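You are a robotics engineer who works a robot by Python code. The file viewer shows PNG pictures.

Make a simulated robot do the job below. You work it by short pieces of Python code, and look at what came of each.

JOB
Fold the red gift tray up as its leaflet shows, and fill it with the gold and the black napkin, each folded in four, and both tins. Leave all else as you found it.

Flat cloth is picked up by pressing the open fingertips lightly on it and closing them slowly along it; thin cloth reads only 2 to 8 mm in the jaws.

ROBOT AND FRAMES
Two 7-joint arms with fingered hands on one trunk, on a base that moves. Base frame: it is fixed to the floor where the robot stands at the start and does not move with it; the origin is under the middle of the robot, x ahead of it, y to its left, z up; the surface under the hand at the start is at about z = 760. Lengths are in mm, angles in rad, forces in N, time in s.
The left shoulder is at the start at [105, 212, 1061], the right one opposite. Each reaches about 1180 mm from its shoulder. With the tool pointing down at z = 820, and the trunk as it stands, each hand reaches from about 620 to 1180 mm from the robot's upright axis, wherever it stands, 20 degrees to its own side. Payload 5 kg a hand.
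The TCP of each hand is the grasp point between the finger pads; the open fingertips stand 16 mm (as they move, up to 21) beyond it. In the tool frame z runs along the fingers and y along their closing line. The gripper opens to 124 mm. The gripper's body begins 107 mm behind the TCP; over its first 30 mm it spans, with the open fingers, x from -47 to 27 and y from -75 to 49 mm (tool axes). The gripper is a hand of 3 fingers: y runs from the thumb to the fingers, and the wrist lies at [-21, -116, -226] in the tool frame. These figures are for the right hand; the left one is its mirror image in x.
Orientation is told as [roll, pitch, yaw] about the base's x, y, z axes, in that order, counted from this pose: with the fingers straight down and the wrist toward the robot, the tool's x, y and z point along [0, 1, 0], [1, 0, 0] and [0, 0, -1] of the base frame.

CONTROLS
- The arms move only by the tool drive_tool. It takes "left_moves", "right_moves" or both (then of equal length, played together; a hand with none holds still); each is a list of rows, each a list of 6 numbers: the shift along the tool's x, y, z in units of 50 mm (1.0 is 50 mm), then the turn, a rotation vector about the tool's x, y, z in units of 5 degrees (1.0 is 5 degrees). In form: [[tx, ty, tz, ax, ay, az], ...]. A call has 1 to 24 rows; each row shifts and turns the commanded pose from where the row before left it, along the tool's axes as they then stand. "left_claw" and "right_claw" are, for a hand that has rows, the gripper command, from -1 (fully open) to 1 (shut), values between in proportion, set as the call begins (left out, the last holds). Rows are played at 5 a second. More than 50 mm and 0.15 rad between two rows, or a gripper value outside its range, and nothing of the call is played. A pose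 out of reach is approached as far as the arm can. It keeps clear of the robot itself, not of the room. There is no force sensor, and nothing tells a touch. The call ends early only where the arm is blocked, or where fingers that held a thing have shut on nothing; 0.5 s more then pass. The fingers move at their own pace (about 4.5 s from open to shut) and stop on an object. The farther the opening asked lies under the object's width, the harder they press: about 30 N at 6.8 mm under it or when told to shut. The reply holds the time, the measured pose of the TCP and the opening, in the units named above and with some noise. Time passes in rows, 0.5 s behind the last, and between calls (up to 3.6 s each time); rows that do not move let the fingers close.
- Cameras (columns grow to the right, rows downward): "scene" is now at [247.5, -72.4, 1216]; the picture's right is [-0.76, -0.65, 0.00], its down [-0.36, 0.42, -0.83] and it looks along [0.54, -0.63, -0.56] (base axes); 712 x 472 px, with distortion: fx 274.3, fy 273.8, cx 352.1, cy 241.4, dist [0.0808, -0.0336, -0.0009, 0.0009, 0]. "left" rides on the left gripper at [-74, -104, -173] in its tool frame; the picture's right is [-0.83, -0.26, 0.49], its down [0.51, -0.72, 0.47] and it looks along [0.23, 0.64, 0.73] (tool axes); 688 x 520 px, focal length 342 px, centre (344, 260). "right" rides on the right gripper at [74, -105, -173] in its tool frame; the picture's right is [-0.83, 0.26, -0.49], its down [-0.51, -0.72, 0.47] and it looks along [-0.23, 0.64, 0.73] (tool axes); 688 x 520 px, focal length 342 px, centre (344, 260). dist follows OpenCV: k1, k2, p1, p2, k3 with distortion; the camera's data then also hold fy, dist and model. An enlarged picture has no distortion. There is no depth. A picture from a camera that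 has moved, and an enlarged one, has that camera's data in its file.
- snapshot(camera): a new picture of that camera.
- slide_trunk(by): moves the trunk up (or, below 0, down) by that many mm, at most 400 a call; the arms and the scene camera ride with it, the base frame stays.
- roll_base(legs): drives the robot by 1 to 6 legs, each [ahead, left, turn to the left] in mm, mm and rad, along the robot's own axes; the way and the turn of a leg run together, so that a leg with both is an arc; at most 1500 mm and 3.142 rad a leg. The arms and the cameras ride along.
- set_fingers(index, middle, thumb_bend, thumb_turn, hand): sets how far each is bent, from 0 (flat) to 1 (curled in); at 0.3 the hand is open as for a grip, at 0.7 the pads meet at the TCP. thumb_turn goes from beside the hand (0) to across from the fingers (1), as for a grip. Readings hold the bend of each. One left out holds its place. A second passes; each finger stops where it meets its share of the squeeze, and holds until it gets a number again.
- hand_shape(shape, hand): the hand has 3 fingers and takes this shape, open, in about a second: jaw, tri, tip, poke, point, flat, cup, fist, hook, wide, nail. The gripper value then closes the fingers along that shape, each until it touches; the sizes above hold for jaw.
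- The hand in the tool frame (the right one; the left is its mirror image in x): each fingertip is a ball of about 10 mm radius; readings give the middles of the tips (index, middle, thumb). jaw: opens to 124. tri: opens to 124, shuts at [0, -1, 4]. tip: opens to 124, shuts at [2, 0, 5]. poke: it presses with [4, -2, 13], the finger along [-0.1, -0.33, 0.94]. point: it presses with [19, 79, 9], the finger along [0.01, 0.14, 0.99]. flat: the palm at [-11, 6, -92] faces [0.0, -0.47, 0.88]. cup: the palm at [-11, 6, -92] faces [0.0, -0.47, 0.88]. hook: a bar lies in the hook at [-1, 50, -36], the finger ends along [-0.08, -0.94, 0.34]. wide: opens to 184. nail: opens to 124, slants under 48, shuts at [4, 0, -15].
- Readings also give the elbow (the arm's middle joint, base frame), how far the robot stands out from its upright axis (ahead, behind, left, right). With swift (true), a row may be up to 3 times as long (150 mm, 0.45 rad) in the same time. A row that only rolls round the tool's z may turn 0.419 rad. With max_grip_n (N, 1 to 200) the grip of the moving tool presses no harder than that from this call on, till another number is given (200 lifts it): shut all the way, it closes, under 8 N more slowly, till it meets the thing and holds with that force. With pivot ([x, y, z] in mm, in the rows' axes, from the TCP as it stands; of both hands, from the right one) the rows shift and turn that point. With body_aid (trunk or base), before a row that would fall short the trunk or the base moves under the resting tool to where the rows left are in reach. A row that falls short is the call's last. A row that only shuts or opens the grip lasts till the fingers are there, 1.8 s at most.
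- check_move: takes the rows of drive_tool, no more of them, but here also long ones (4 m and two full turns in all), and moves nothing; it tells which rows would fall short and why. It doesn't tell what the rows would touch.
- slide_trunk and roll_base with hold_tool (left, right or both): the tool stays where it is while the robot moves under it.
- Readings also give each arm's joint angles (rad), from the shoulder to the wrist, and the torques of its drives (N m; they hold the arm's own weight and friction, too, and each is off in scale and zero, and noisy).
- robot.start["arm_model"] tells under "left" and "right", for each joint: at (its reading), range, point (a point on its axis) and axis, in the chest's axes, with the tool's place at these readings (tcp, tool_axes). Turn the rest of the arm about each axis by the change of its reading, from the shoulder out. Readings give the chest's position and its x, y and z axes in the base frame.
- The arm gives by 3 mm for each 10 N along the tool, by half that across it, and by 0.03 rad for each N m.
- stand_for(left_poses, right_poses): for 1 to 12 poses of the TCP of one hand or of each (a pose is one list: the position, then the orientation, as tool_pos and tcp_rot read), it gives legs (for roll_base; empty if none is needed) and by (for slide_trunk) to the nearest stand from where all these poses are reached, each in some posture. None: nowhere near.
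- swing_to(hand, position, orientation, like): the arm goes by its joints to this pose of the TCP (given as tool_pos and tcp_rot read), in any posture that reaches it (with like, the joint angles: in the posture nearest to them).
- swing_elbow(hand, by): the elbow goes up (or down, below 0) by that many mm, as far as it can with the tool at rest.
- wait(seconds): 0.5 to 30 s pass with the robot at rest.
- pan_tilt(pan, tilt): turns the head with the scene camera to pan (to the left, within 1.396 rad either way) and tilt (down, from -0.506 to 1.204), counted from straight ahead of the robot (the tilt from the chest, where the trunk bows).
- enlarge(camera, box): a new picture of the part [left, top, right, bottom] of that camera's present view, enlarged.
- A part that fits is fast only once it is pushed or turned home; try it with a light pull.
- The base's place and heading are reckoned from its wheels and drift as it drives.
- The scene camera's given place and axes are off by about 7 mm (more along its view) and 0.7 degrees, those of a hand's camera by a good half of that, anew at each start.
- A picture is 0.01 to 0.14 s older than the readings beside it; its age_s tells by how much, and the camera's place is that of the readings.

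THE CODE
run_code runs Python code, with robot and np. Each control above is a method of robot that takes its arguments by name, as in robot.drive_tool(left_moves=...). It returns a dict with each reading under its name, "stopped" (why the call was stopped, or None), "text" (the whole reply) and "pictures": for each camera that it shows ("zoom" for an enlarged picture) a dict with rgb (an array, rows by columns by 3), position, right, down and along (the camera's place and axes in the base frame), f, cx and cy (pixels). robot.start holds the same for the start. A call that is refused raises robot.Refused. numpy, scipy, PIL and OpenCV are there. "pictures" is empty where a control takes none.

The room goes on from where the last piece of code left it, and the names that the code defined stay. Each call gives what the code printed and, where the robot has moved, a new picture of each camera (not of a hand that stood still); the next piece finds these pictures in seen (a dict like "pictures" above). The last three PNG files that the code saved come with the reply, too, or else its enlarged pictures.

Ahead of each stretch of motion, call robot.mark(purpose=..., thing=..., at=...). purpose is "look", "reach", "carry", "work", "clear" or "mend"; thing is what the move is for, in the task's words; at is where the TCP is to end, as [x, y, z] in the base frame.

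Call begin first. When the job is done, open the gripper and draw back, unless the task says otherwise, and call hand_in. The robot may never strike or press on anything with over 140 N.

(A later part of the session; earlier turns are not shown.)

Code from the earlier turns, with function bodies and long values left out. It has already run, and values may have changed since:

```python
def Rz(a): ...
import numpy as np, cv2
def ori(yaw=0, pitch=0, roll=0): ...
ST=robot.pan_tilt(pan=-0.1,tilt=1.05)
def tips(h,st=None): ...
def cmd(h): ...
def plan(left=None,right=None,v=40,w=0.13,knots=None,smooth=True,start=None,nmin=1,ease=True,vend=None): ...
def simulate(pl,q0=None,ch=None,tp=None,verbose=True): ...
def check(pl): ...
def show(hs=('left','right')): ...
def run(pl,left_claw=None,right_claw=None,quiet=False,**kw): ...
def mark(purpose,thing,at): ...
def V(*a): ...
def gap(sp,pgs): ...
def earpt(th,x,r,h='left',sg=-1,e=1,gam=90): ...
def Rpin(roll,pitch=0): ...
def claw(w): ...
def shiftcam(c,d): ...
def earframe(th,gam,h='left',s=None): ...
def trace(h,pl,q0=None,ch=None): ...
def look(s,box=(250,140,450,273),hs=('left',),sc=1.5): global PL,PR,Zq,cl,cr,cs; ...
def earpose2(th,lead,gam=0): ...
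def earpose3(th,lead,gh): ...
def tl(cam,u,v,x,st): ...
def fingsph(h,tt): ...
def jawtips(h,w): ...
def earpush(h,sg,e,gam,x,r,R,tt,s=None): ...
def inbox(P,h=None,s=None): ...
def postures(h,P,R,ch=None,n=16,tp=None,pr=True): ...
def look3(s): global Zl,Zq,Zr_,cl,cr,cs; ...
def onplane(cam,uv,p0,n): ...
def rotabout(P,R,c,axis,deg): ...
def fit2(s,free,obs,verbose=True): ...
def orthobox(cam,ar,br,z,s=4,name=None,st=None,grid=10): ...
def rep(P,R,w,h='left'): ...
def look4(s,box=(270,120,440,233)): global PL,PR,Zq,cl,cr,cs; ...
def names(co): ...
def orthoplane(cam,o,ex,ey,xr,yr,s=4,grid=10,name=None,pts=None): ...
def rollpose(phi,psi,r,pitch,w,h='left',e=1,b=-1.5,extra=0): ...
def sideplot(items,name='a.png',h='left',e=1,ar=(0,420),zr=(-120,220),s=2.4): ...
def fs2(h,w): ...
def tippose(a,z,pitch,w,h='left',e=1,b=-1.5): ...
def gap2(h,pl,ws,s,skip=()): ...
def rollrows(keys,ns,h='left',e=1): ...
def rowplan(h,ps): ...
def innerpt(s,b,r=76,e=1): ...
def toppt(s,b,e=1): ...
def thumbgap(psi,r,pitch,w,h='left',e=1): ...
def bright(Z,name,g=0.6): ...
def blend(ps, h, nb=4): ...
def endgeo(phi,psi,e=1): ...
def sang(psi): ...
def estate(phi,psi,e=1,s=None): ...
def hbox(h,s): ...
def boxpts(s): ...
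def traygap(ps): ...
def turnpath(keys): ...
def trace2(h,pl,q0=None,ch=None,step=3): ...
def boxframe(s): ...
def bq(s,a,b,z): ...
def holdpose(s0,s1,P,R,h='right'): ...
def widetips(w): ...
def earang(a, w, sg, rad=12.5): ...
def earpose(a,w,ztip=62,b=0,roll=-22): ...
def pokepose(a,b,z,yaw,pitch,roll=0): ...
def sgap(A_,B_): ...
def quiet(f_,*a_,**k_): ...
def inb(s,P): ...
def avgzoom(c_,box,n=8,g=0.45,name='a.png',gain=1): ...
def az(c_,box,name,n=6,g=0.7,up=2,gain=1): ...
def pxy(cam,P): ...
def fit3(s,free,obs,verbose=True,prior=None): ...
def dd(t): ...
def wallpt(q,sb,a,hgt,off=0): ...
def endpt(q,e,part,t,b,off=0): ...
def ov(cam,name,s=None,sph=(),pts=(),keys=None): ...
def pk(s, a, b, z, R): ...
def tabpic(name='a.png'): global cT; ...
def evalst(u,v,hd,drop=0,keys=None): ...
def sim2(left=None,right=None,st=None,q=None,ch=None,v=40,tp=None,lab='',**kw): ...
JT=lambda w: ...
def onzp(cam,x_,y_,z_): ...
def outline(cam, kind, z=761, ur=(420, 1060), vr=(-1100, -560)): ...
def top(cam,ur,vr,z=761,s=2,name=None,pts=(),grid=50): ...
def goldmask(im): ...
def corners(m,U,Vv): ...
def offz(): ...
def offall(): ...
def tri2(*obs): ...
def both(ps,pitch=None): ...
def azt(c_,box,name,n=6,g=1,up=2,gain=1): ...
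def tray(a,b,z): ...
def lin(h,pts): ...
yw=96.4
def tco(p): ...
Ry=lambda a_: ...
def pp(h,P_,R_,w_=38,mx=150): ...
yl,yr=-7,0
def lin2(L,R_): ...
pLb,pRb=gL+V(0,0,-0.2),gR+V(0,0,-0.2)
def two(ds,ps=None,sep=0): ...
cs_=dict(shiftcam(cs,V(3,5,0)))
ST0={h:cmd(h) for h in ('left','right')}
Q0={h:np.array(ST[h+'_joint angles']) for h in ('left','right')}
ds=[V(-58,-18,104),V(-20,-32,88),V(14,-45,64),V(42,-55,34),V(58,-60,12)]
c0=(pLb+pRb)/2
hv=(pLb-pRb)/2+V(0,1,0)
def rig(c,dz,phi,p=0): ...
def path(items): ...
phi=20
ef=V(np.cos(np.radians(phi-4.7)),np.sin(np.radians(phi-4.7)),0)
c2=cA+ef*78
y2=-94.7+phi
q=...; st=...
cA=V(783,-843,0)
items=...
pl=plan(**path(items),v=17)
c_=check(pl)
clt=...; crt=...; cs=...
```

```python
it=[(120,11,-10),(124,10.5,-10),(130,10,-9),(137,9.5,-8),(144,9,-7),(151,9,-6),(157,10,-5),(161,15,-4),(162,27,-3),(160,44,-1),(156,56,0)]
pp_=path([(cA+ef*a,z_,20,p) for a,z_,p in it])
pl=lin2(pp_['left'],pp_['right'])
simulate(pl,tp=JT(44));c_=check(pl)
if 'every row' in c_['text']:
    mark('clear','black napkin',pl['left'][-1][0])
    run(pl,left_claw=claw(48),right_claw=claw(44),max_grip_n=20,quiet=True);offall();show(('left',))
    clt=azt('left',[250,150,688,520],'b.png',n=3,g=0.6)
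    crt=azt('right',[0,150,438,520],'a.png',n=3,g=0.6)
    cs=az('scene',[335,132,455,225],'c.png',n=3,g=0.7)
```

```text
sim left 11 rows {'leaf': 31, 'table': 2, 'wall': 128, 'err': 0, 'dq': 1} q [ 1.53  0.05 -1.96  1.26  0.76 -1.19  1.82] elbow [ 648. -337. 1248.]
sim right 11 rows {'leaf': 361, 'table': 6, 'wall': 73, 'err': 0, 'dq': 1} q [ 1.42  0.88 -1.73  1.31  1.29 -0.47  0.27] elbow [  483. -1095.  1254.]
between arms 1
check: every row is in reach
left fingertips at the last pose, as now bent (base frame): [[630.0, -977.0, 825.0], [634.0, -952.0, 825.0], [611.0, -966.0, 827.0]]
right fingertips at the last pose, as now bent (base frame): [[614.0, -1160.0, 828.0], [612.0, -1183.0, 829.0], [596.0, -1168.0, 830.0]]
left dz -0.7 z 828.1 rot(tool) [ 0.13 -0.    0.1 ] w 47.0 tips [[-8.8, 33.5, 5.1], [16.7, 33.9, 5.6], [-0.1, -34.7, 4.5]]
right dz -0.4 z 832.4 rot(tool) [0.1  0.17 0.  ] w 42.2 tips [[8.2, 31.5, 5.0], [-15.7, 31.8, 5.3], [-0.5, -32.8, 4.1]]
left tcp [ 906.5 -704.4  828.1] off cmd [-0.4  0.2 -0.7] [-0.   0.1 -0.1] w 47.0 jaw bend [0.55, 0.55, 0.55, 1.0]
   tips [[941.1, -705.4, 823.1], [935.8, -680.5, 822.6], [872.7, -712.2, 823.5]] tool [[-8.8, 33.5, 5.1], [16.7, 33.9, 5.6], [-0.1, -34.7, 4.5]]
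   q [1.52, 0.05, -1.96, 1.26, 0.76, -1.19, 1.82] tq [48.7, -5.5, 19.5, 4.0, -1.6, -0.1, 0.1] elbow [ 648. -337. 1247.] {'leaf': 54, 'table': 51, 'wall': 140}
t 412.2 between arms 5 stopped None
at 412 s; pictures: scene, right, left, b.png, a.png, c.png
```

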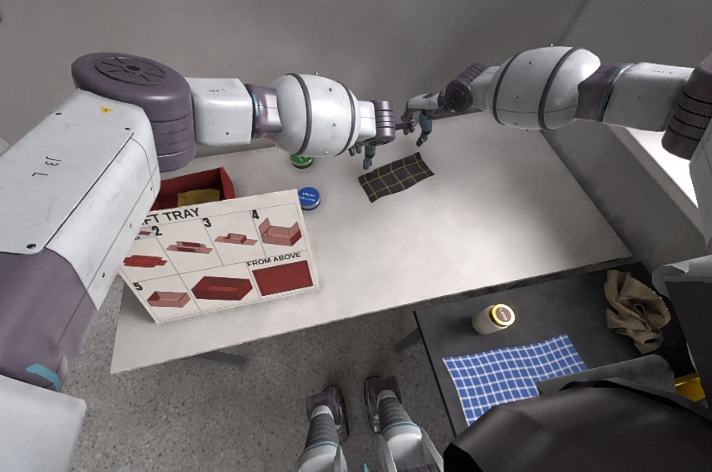

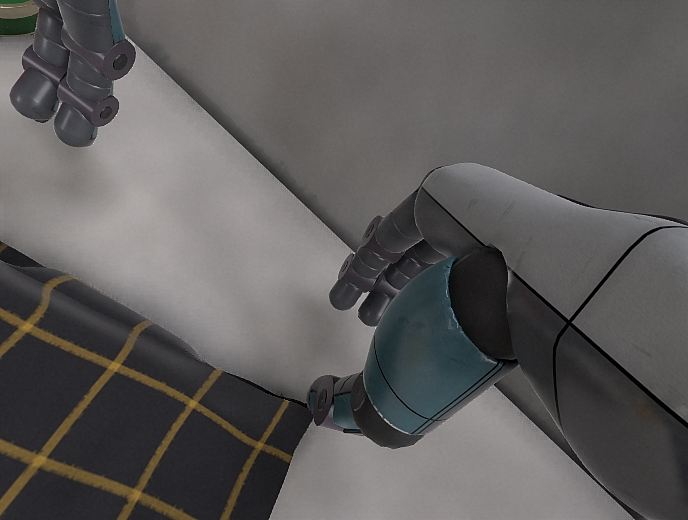

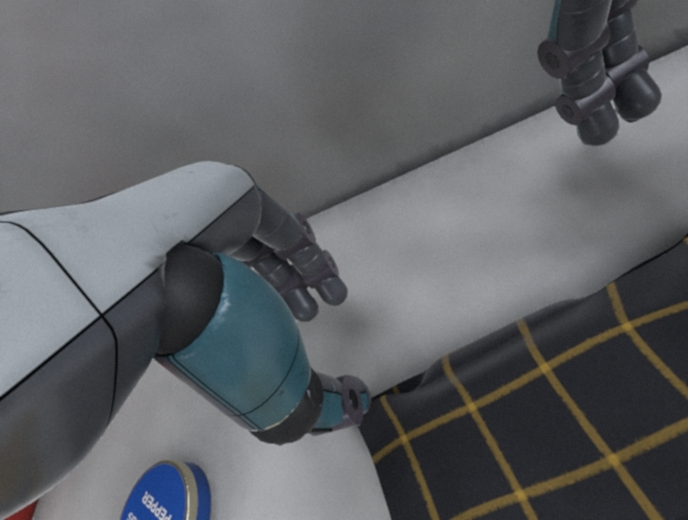

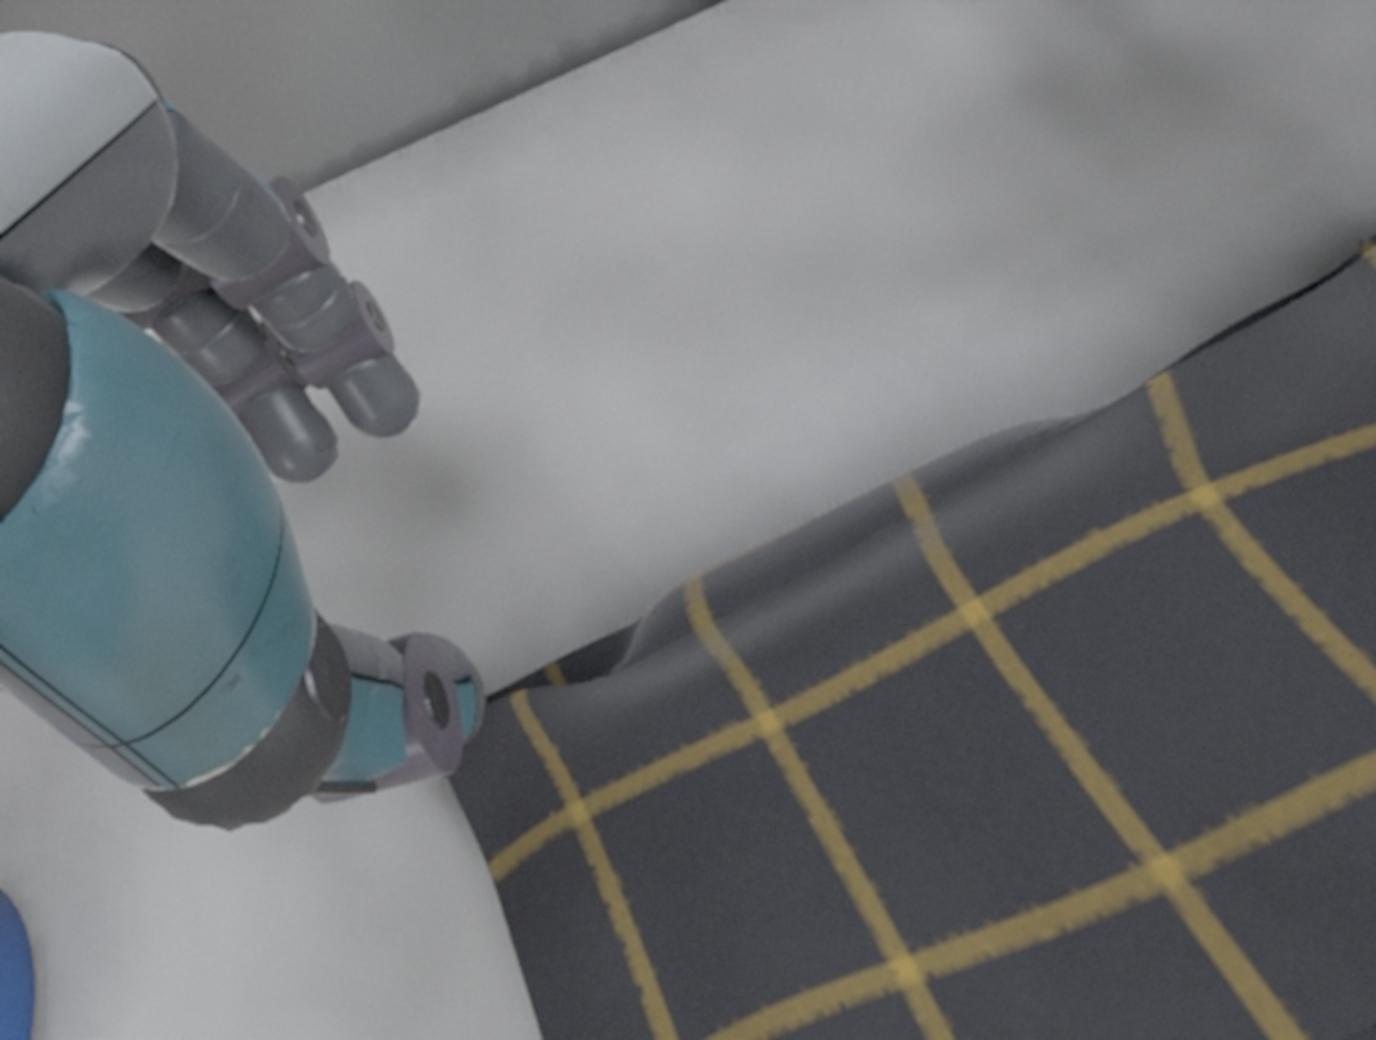

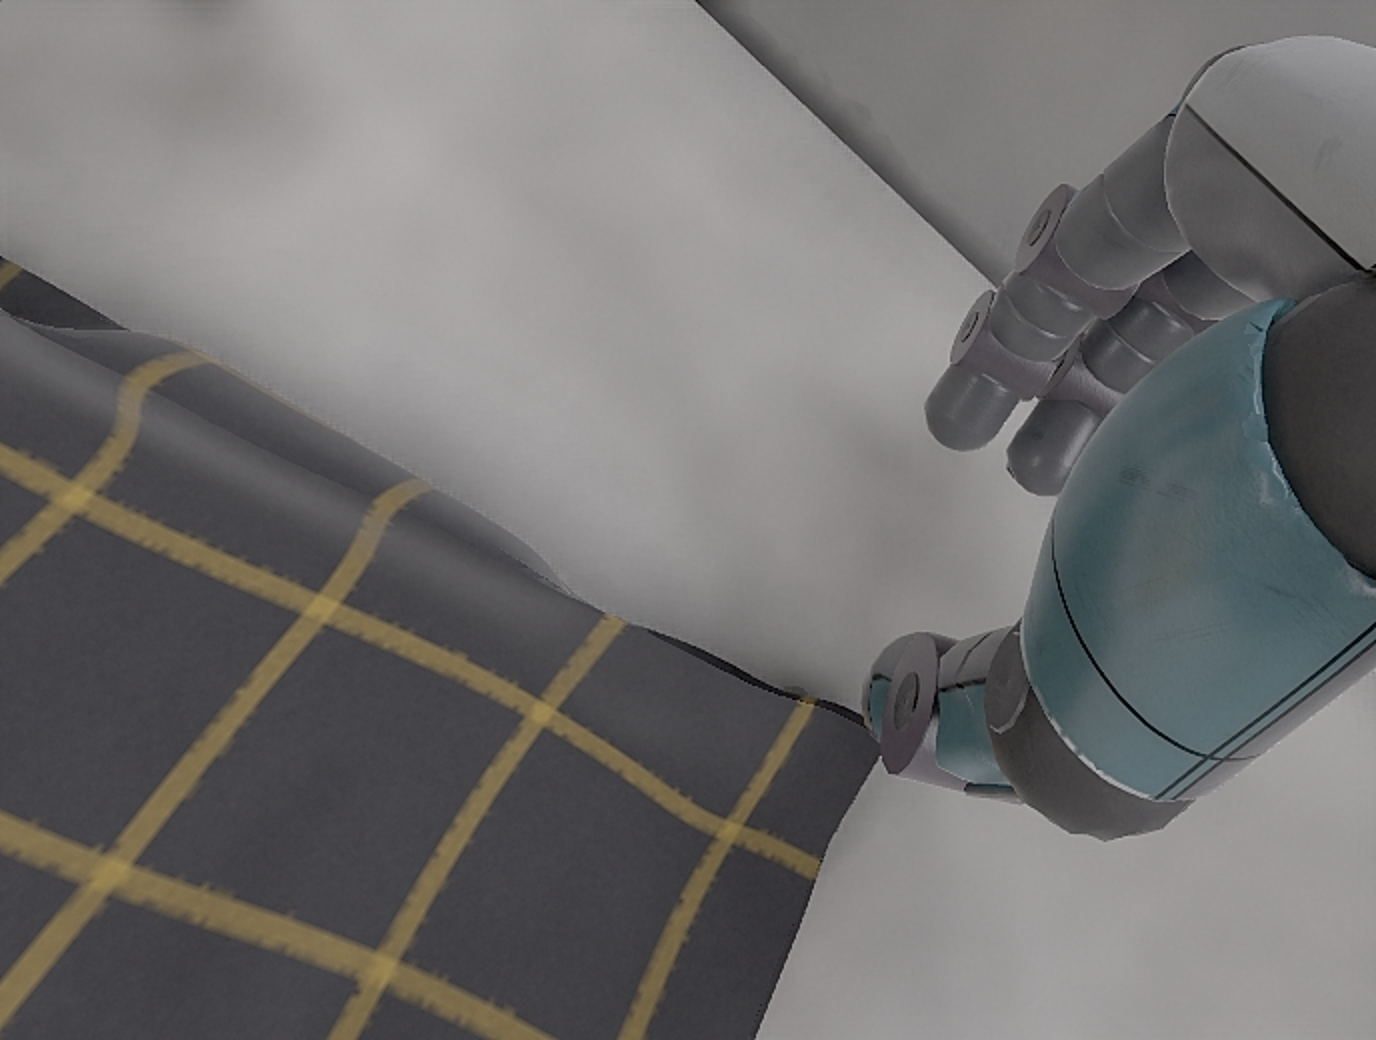

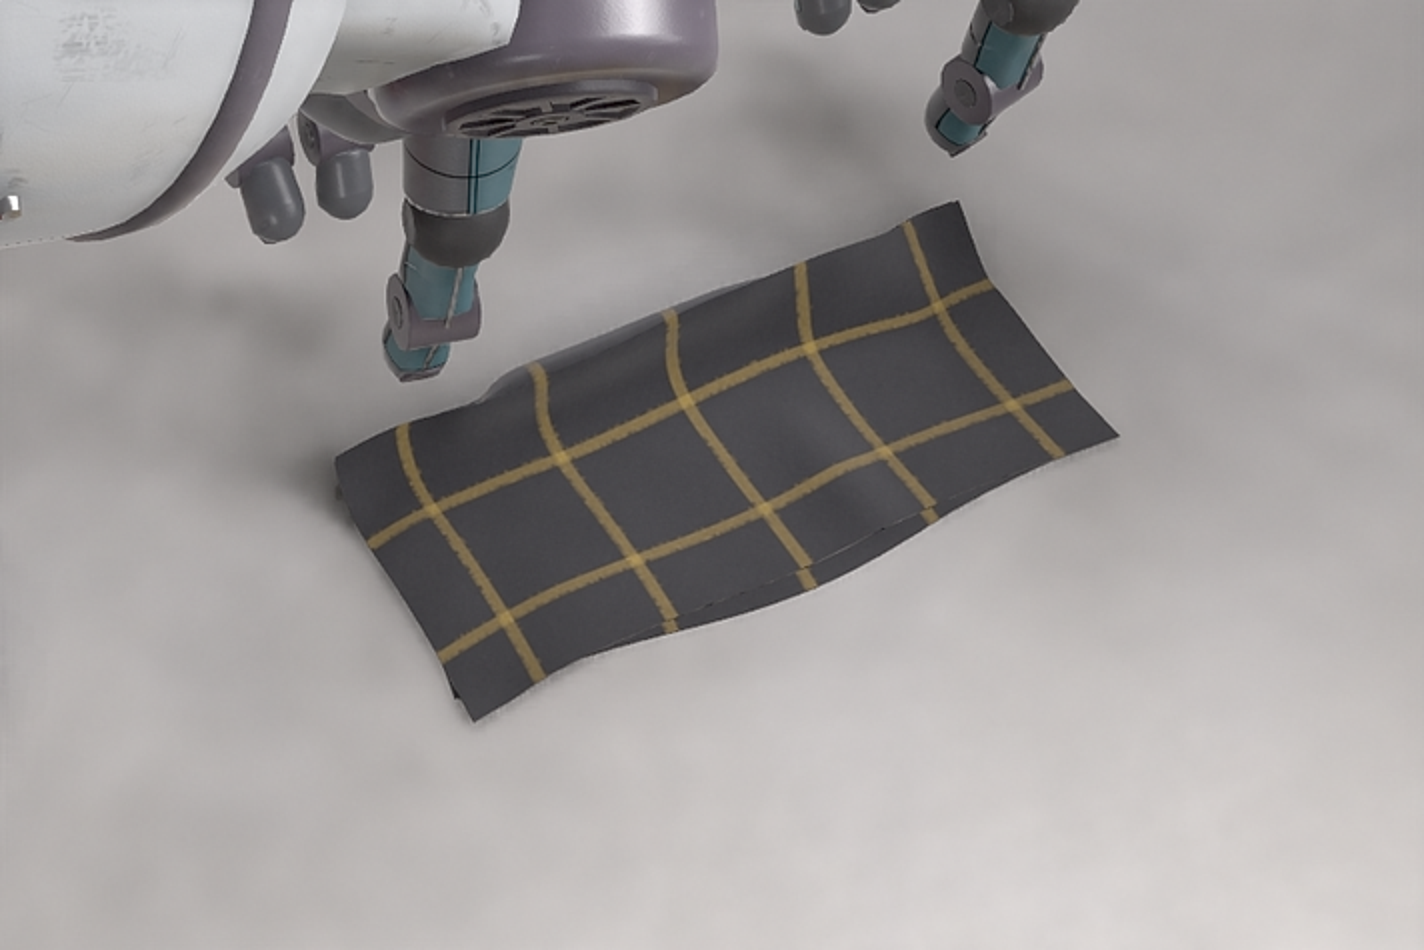

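```python
cs_=dict(shiftcam(cs,V(3,5,0)));cs_['up']=cs['up'];cs_['img']=cs['img']
top(cs_,(740,980),(-990,-660),z=763,s=4,name='t1.png',grid=20)
for nm,px in dict(m50=(686,400),m100=(765,510),hem=(806,568),l50=(432,510),r50=(940,302),ledge=(370,547),redge=(992,285),lc=(474,720),rc=(1119,436),crease=(670,310)).items(): print(nm,onzp(cs_,*px,763).round(1))
print('left cam m50',onzp(clt,974,611,762).round(1),'m100',onzp(clt,1166,870,762).round(1),'l50',onzp(clt,579,810,762).round(1))
```

```text
m50 [ 873.  -820.9  763. ]
m100 [ 822.5 -833.3  763. ]
hem [ 796.7 -839.4  763. ]
l50 [ 846.5 -725.9  763. ]
r50 [ 895.6 -918.5  763. ]
ledge [ 836.2 -702.3  763. ]
redge [ 899.  -938.5  763. ]
lc [ 762.4 -718.7  763. ]
rc [ 826.4 -958.3  763. ]
crease [ 912.4 -826.7  763. ]
left cam m50 [ 878.5 -812.5  762. ] m100 [ 829.  -825.3  762. ] l50 [ 852.9 -717.5  762. ]
at 412 s; pictures: t1.png
```

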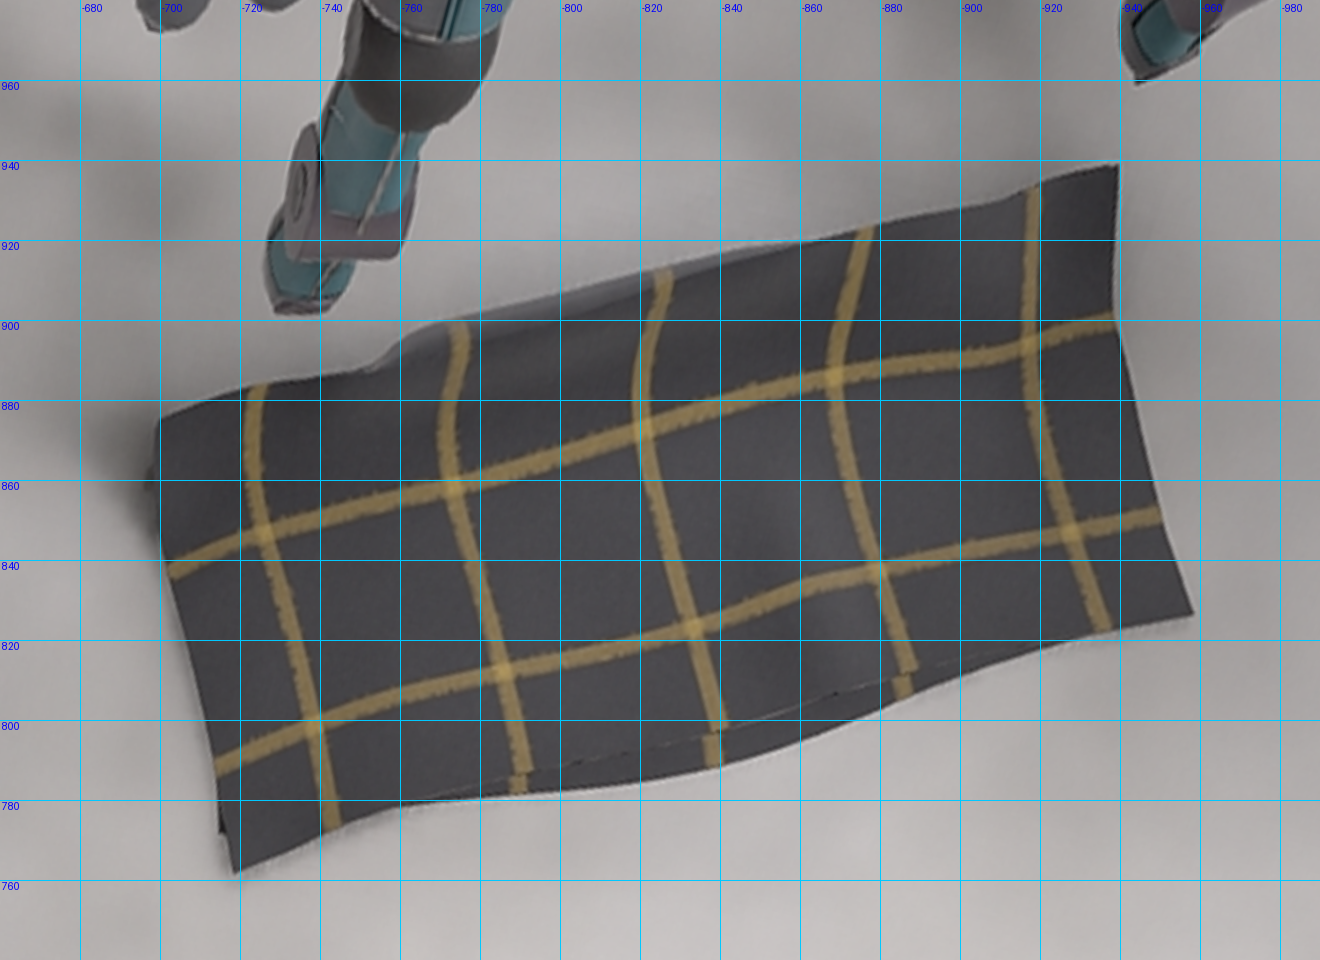

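```python
g2=V(858,-816.5,773);y2=-75.7;R2=ori(y2,0)
pl=plan(left=[(V(893,-735,842),ori(-12,0)),(V(872,-790,835),ori(-50,0)),(g2+V(0,0,32),R2)],right=[(V(945,-950,850),ori(20,0)),(V(890,-1020,872),ori(26,0)),(V(830,-1050,885),ori(30,0))],v=35)
simulate(pl,tp=JT(48));c_=check(pl)
if 'every row' in c_['text']:
    mark('reach','black napkin',g2)
    run(pl,quiet=True);offall();show(('left',))
    clt=azt('left',[150,150,688,520],'b.png',n=3,g=0.6)
    top(clt,(760,960),(-920,-720),z=761,s=5,name='t2.png',grid=10,pts=[p[:2] for p in tips('left')])
```

```text
sim left 14 rows {'leaf': 49, 'table': 29, 'wall': 140, 'err': 0, 'dq': 4} q [ 1.48 -0.   -1.94  1.02  1.79 -0.5  -0.42] elbow [ 640. -361. 1225.]
sim right 14 rows {'leaf': 364, 'table': 56, 'wall': 84, 'err': 0, 'dq': 1} q [ 1.36  1.25 -1.61  1.48  1.81 -0.55 -0.51] elbow [  342. -1188.  1294.]
between arms 5
check: every row is in reach
left fingertips at the last pose, as now bent (base frame): [[525.0, -1088.0, 800.0], [550.0, -1091.0, 800.0], [541.0, -1021.0, 801.0]]
right fingertips at the last pose, as now bent (base frame): [[461.0, -1253.0, 880.0], [466.0, -1276.0, 880.0], [400.0, -1272.0, 881.0]]
left dz -0.5 z 804.5 rot(tool) [ 0.11 -0.23 -0.02] w 47.0 tips [[-8.8, 33.5, 5.1], [16.7, 33.9, 5.6], [-0.1, -34.7, 4.5]]
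right dz -0.1 z 884.9 rot(tool) [0.17 0.   0.09] w 42.2 tips [[8.2, 31.5, 5.0], [-15.7, 31.8, 5.3], [-0.5, -32.8, 4.1]]
left tcp [ 857.7 -816.4  804.5] off cmd [-0.3  0.1 -0.5] [0.1 0.3 0. ] w 47.0 jaw bend [0.55, 0.55, 0.55, 1.0]
   tips [[857.5, -851.0, 799.4], [882.3, -845.1, 798.8], [849.0, -782.8, 800.1]] tool [[-8.8, 33.5, 5.1], [16.7, 33.9, 5.6], [-0.1, -34.7, 4.5]]
   q [1.44, 0.01, -1.87, 1.02, 1.72, -0.54, -0.41] tq [48.3, -7.9, 18.7, 5.1, -0.0, 1.2, 0.2] elbow [ 635. -357. 1212.] {'leaf': 41, 'table': 27, 'wall': 187}
t 415.5 between arms 145 stopped None
at 416 s; pictures: scene, right, left, b.png, t2.png
```

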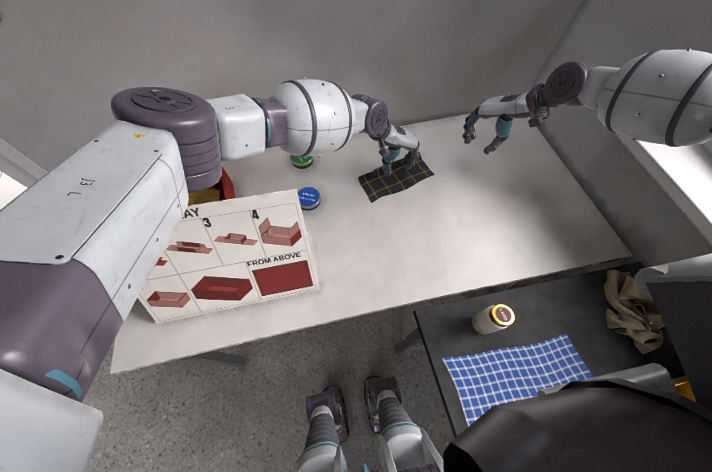

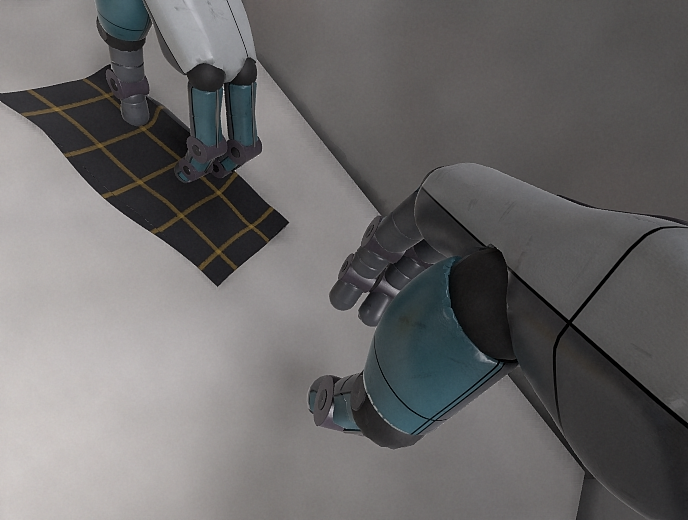

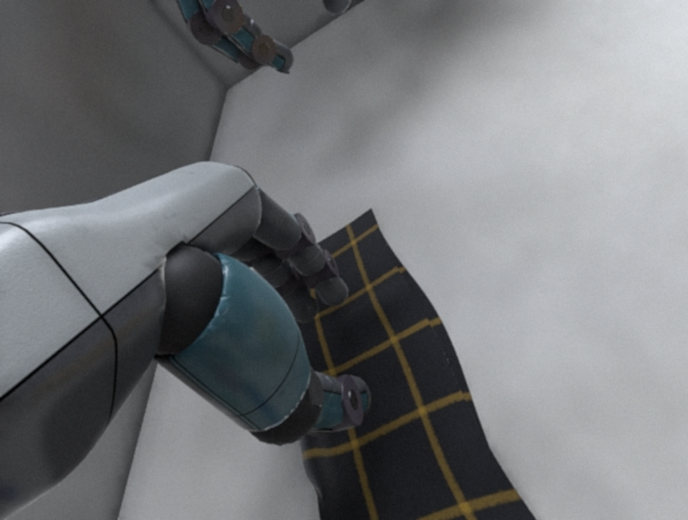

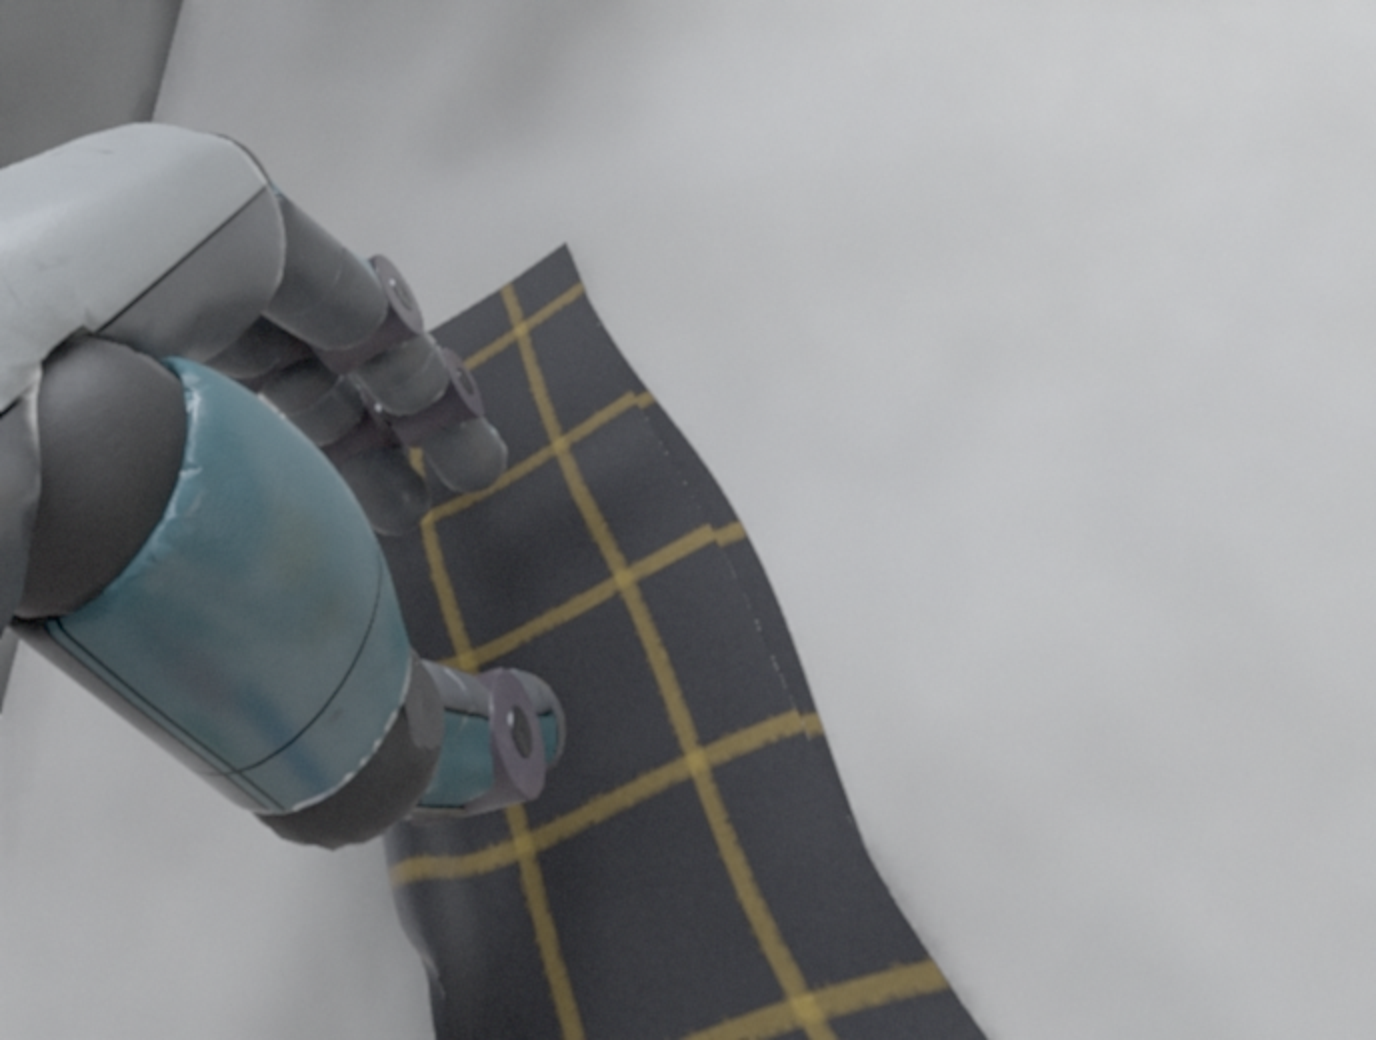

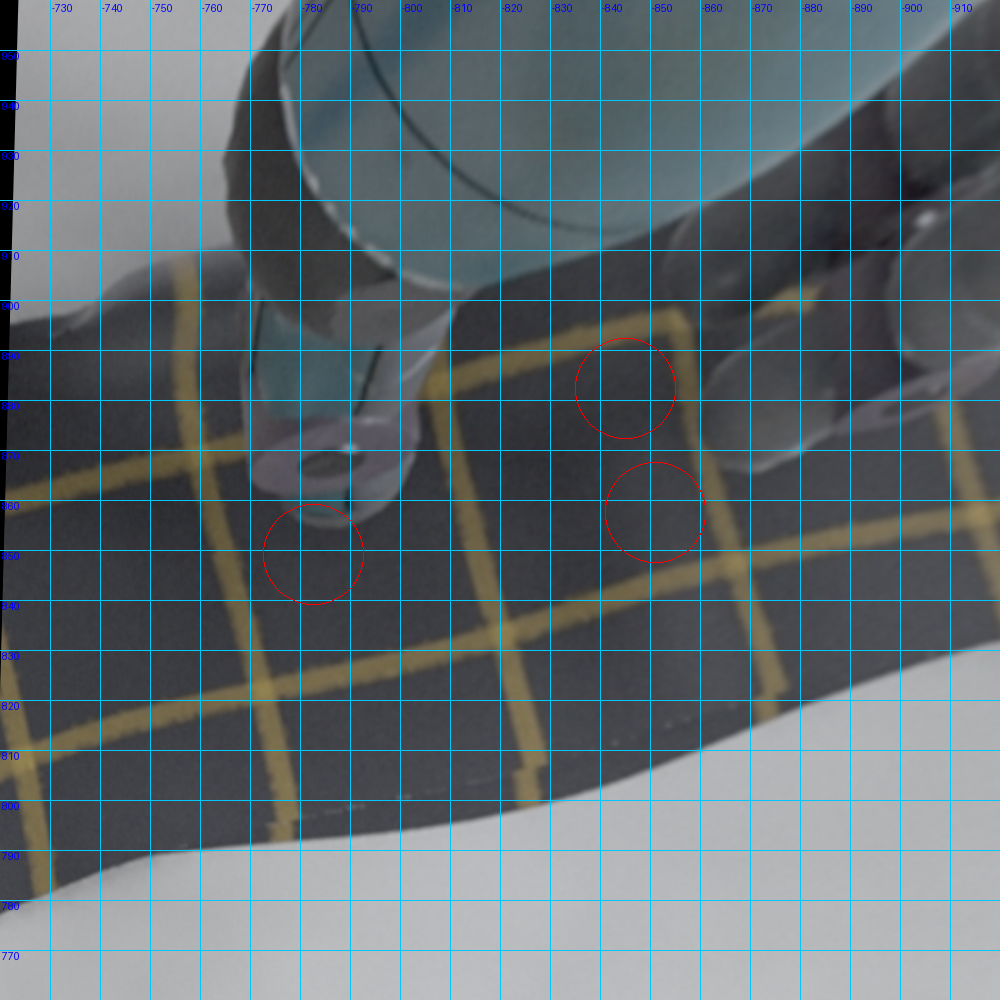

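```python
g2=V(859,-816,773)
pl=plan(left=[(g2+V(0,0,0.3),R2)],v=12);simulate(pl,tp=JT(48))
tqL=np.array(ST['left_joint torques'])
run(pl,quiet=True);offall();show(('left',));print((np.array(ST['left_joint torques'])-tqL).round(2))
```

```text
sim left 5 rows {'leaf': 17, 'table': -3, 'wall': 187, 'err': 0, 'dq': 0} q [ 1.39 -0.01 -1.86  0.95  1.73 -0.53 -0.48] elbow [ 626. -367. 1188.]
between arms 144
left dz 2.1 z 775.4 rot(tool) [ 0.11 -0.11 -0.02] w 47.4 tips [[-8.8, 33.5, 5.1], [16.4, 33.7, 4.7], [-0.1, -34.7, 4.5]]
right dz -0.3 z 884.7 rot(tool) [ 0.17 -0.06  0.03] w 42.2 tips [[8.2, 31.5, 5.0], [-15.7, 31.8, 5.3], [-0.5, -32.8, 4.1]]
left tcp [ 858.8 -816.1  775.4] off cmd [-0.2 -0.1  2.1] [0.1 0.1 0. ] w 47.4 jaw bend [0.55, 0.55, 0.55, 1.0]
   tips [[858.5, -850.7, 770.3], [883.0, -844.7, 770.6], [850.1, -782.5, 771.0]] tool [[-8.8, 33.5, 5.1], [16.4, 33.7, 4.7], [-0.1, -34.7, 4.5]]
   q [1.38, -0.01, -1.85, 0.95, 1.72, -0.54, -0.48] tq [43.4, -7.9, 14.9, 5.6, -0.3, 0.5, 0.1] elbow [ 625. -368. 1187.] {'leaf': 16, 'table': -1, 'wall': 187}
t 417.0 between arms 146 stopped None
[-4.87  0.01 -3.8   0.46 -0.3  -0.75 -0.13]
at 417 s; pictures: scene, left
```

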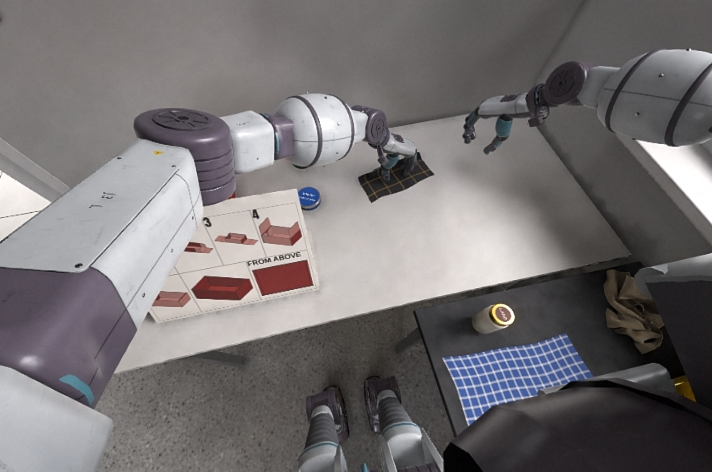

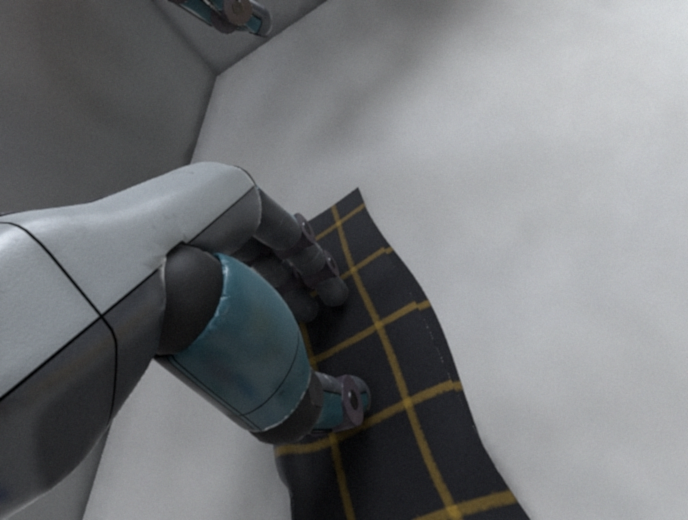

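```python
p2=g2+V(0,0,-0.7)
mark('work','black napkin',p2)
run(lin('left',[(p2,R2)]*6),left_claw=claw(14),max_grip_n=20,quiet=True);offall()
clt=azt('left',[230,170,560,520],'b.png',n=3,g=0.6)
crt=azt('right',[0,60,300,290],'a.png',n=3,g=0.6)
cs=az('scene',[350,140,445,210],'c.png',n=3,g=0.7)
```

```text
left dz 1.8 z 774.1 rot(tool) [ 0.11 -0.11 -0.02] w 10.0 tips [[-8.8, 9.0, 3.5], [16.0, 13.2, 4.0], [-0.7, -13.5, 1.7]]
right dz -0.1 z 884.9 rot(tool) [ 0.17 -0.06  0.03] w 42.2 tips [[8.2, 31.5, 5.0], [-15.7, 31.8, 5.3], [-0.5, -32.8, 4.1]]
at 419 s; pictures: scene, left, b.png, a.png, c.png
```

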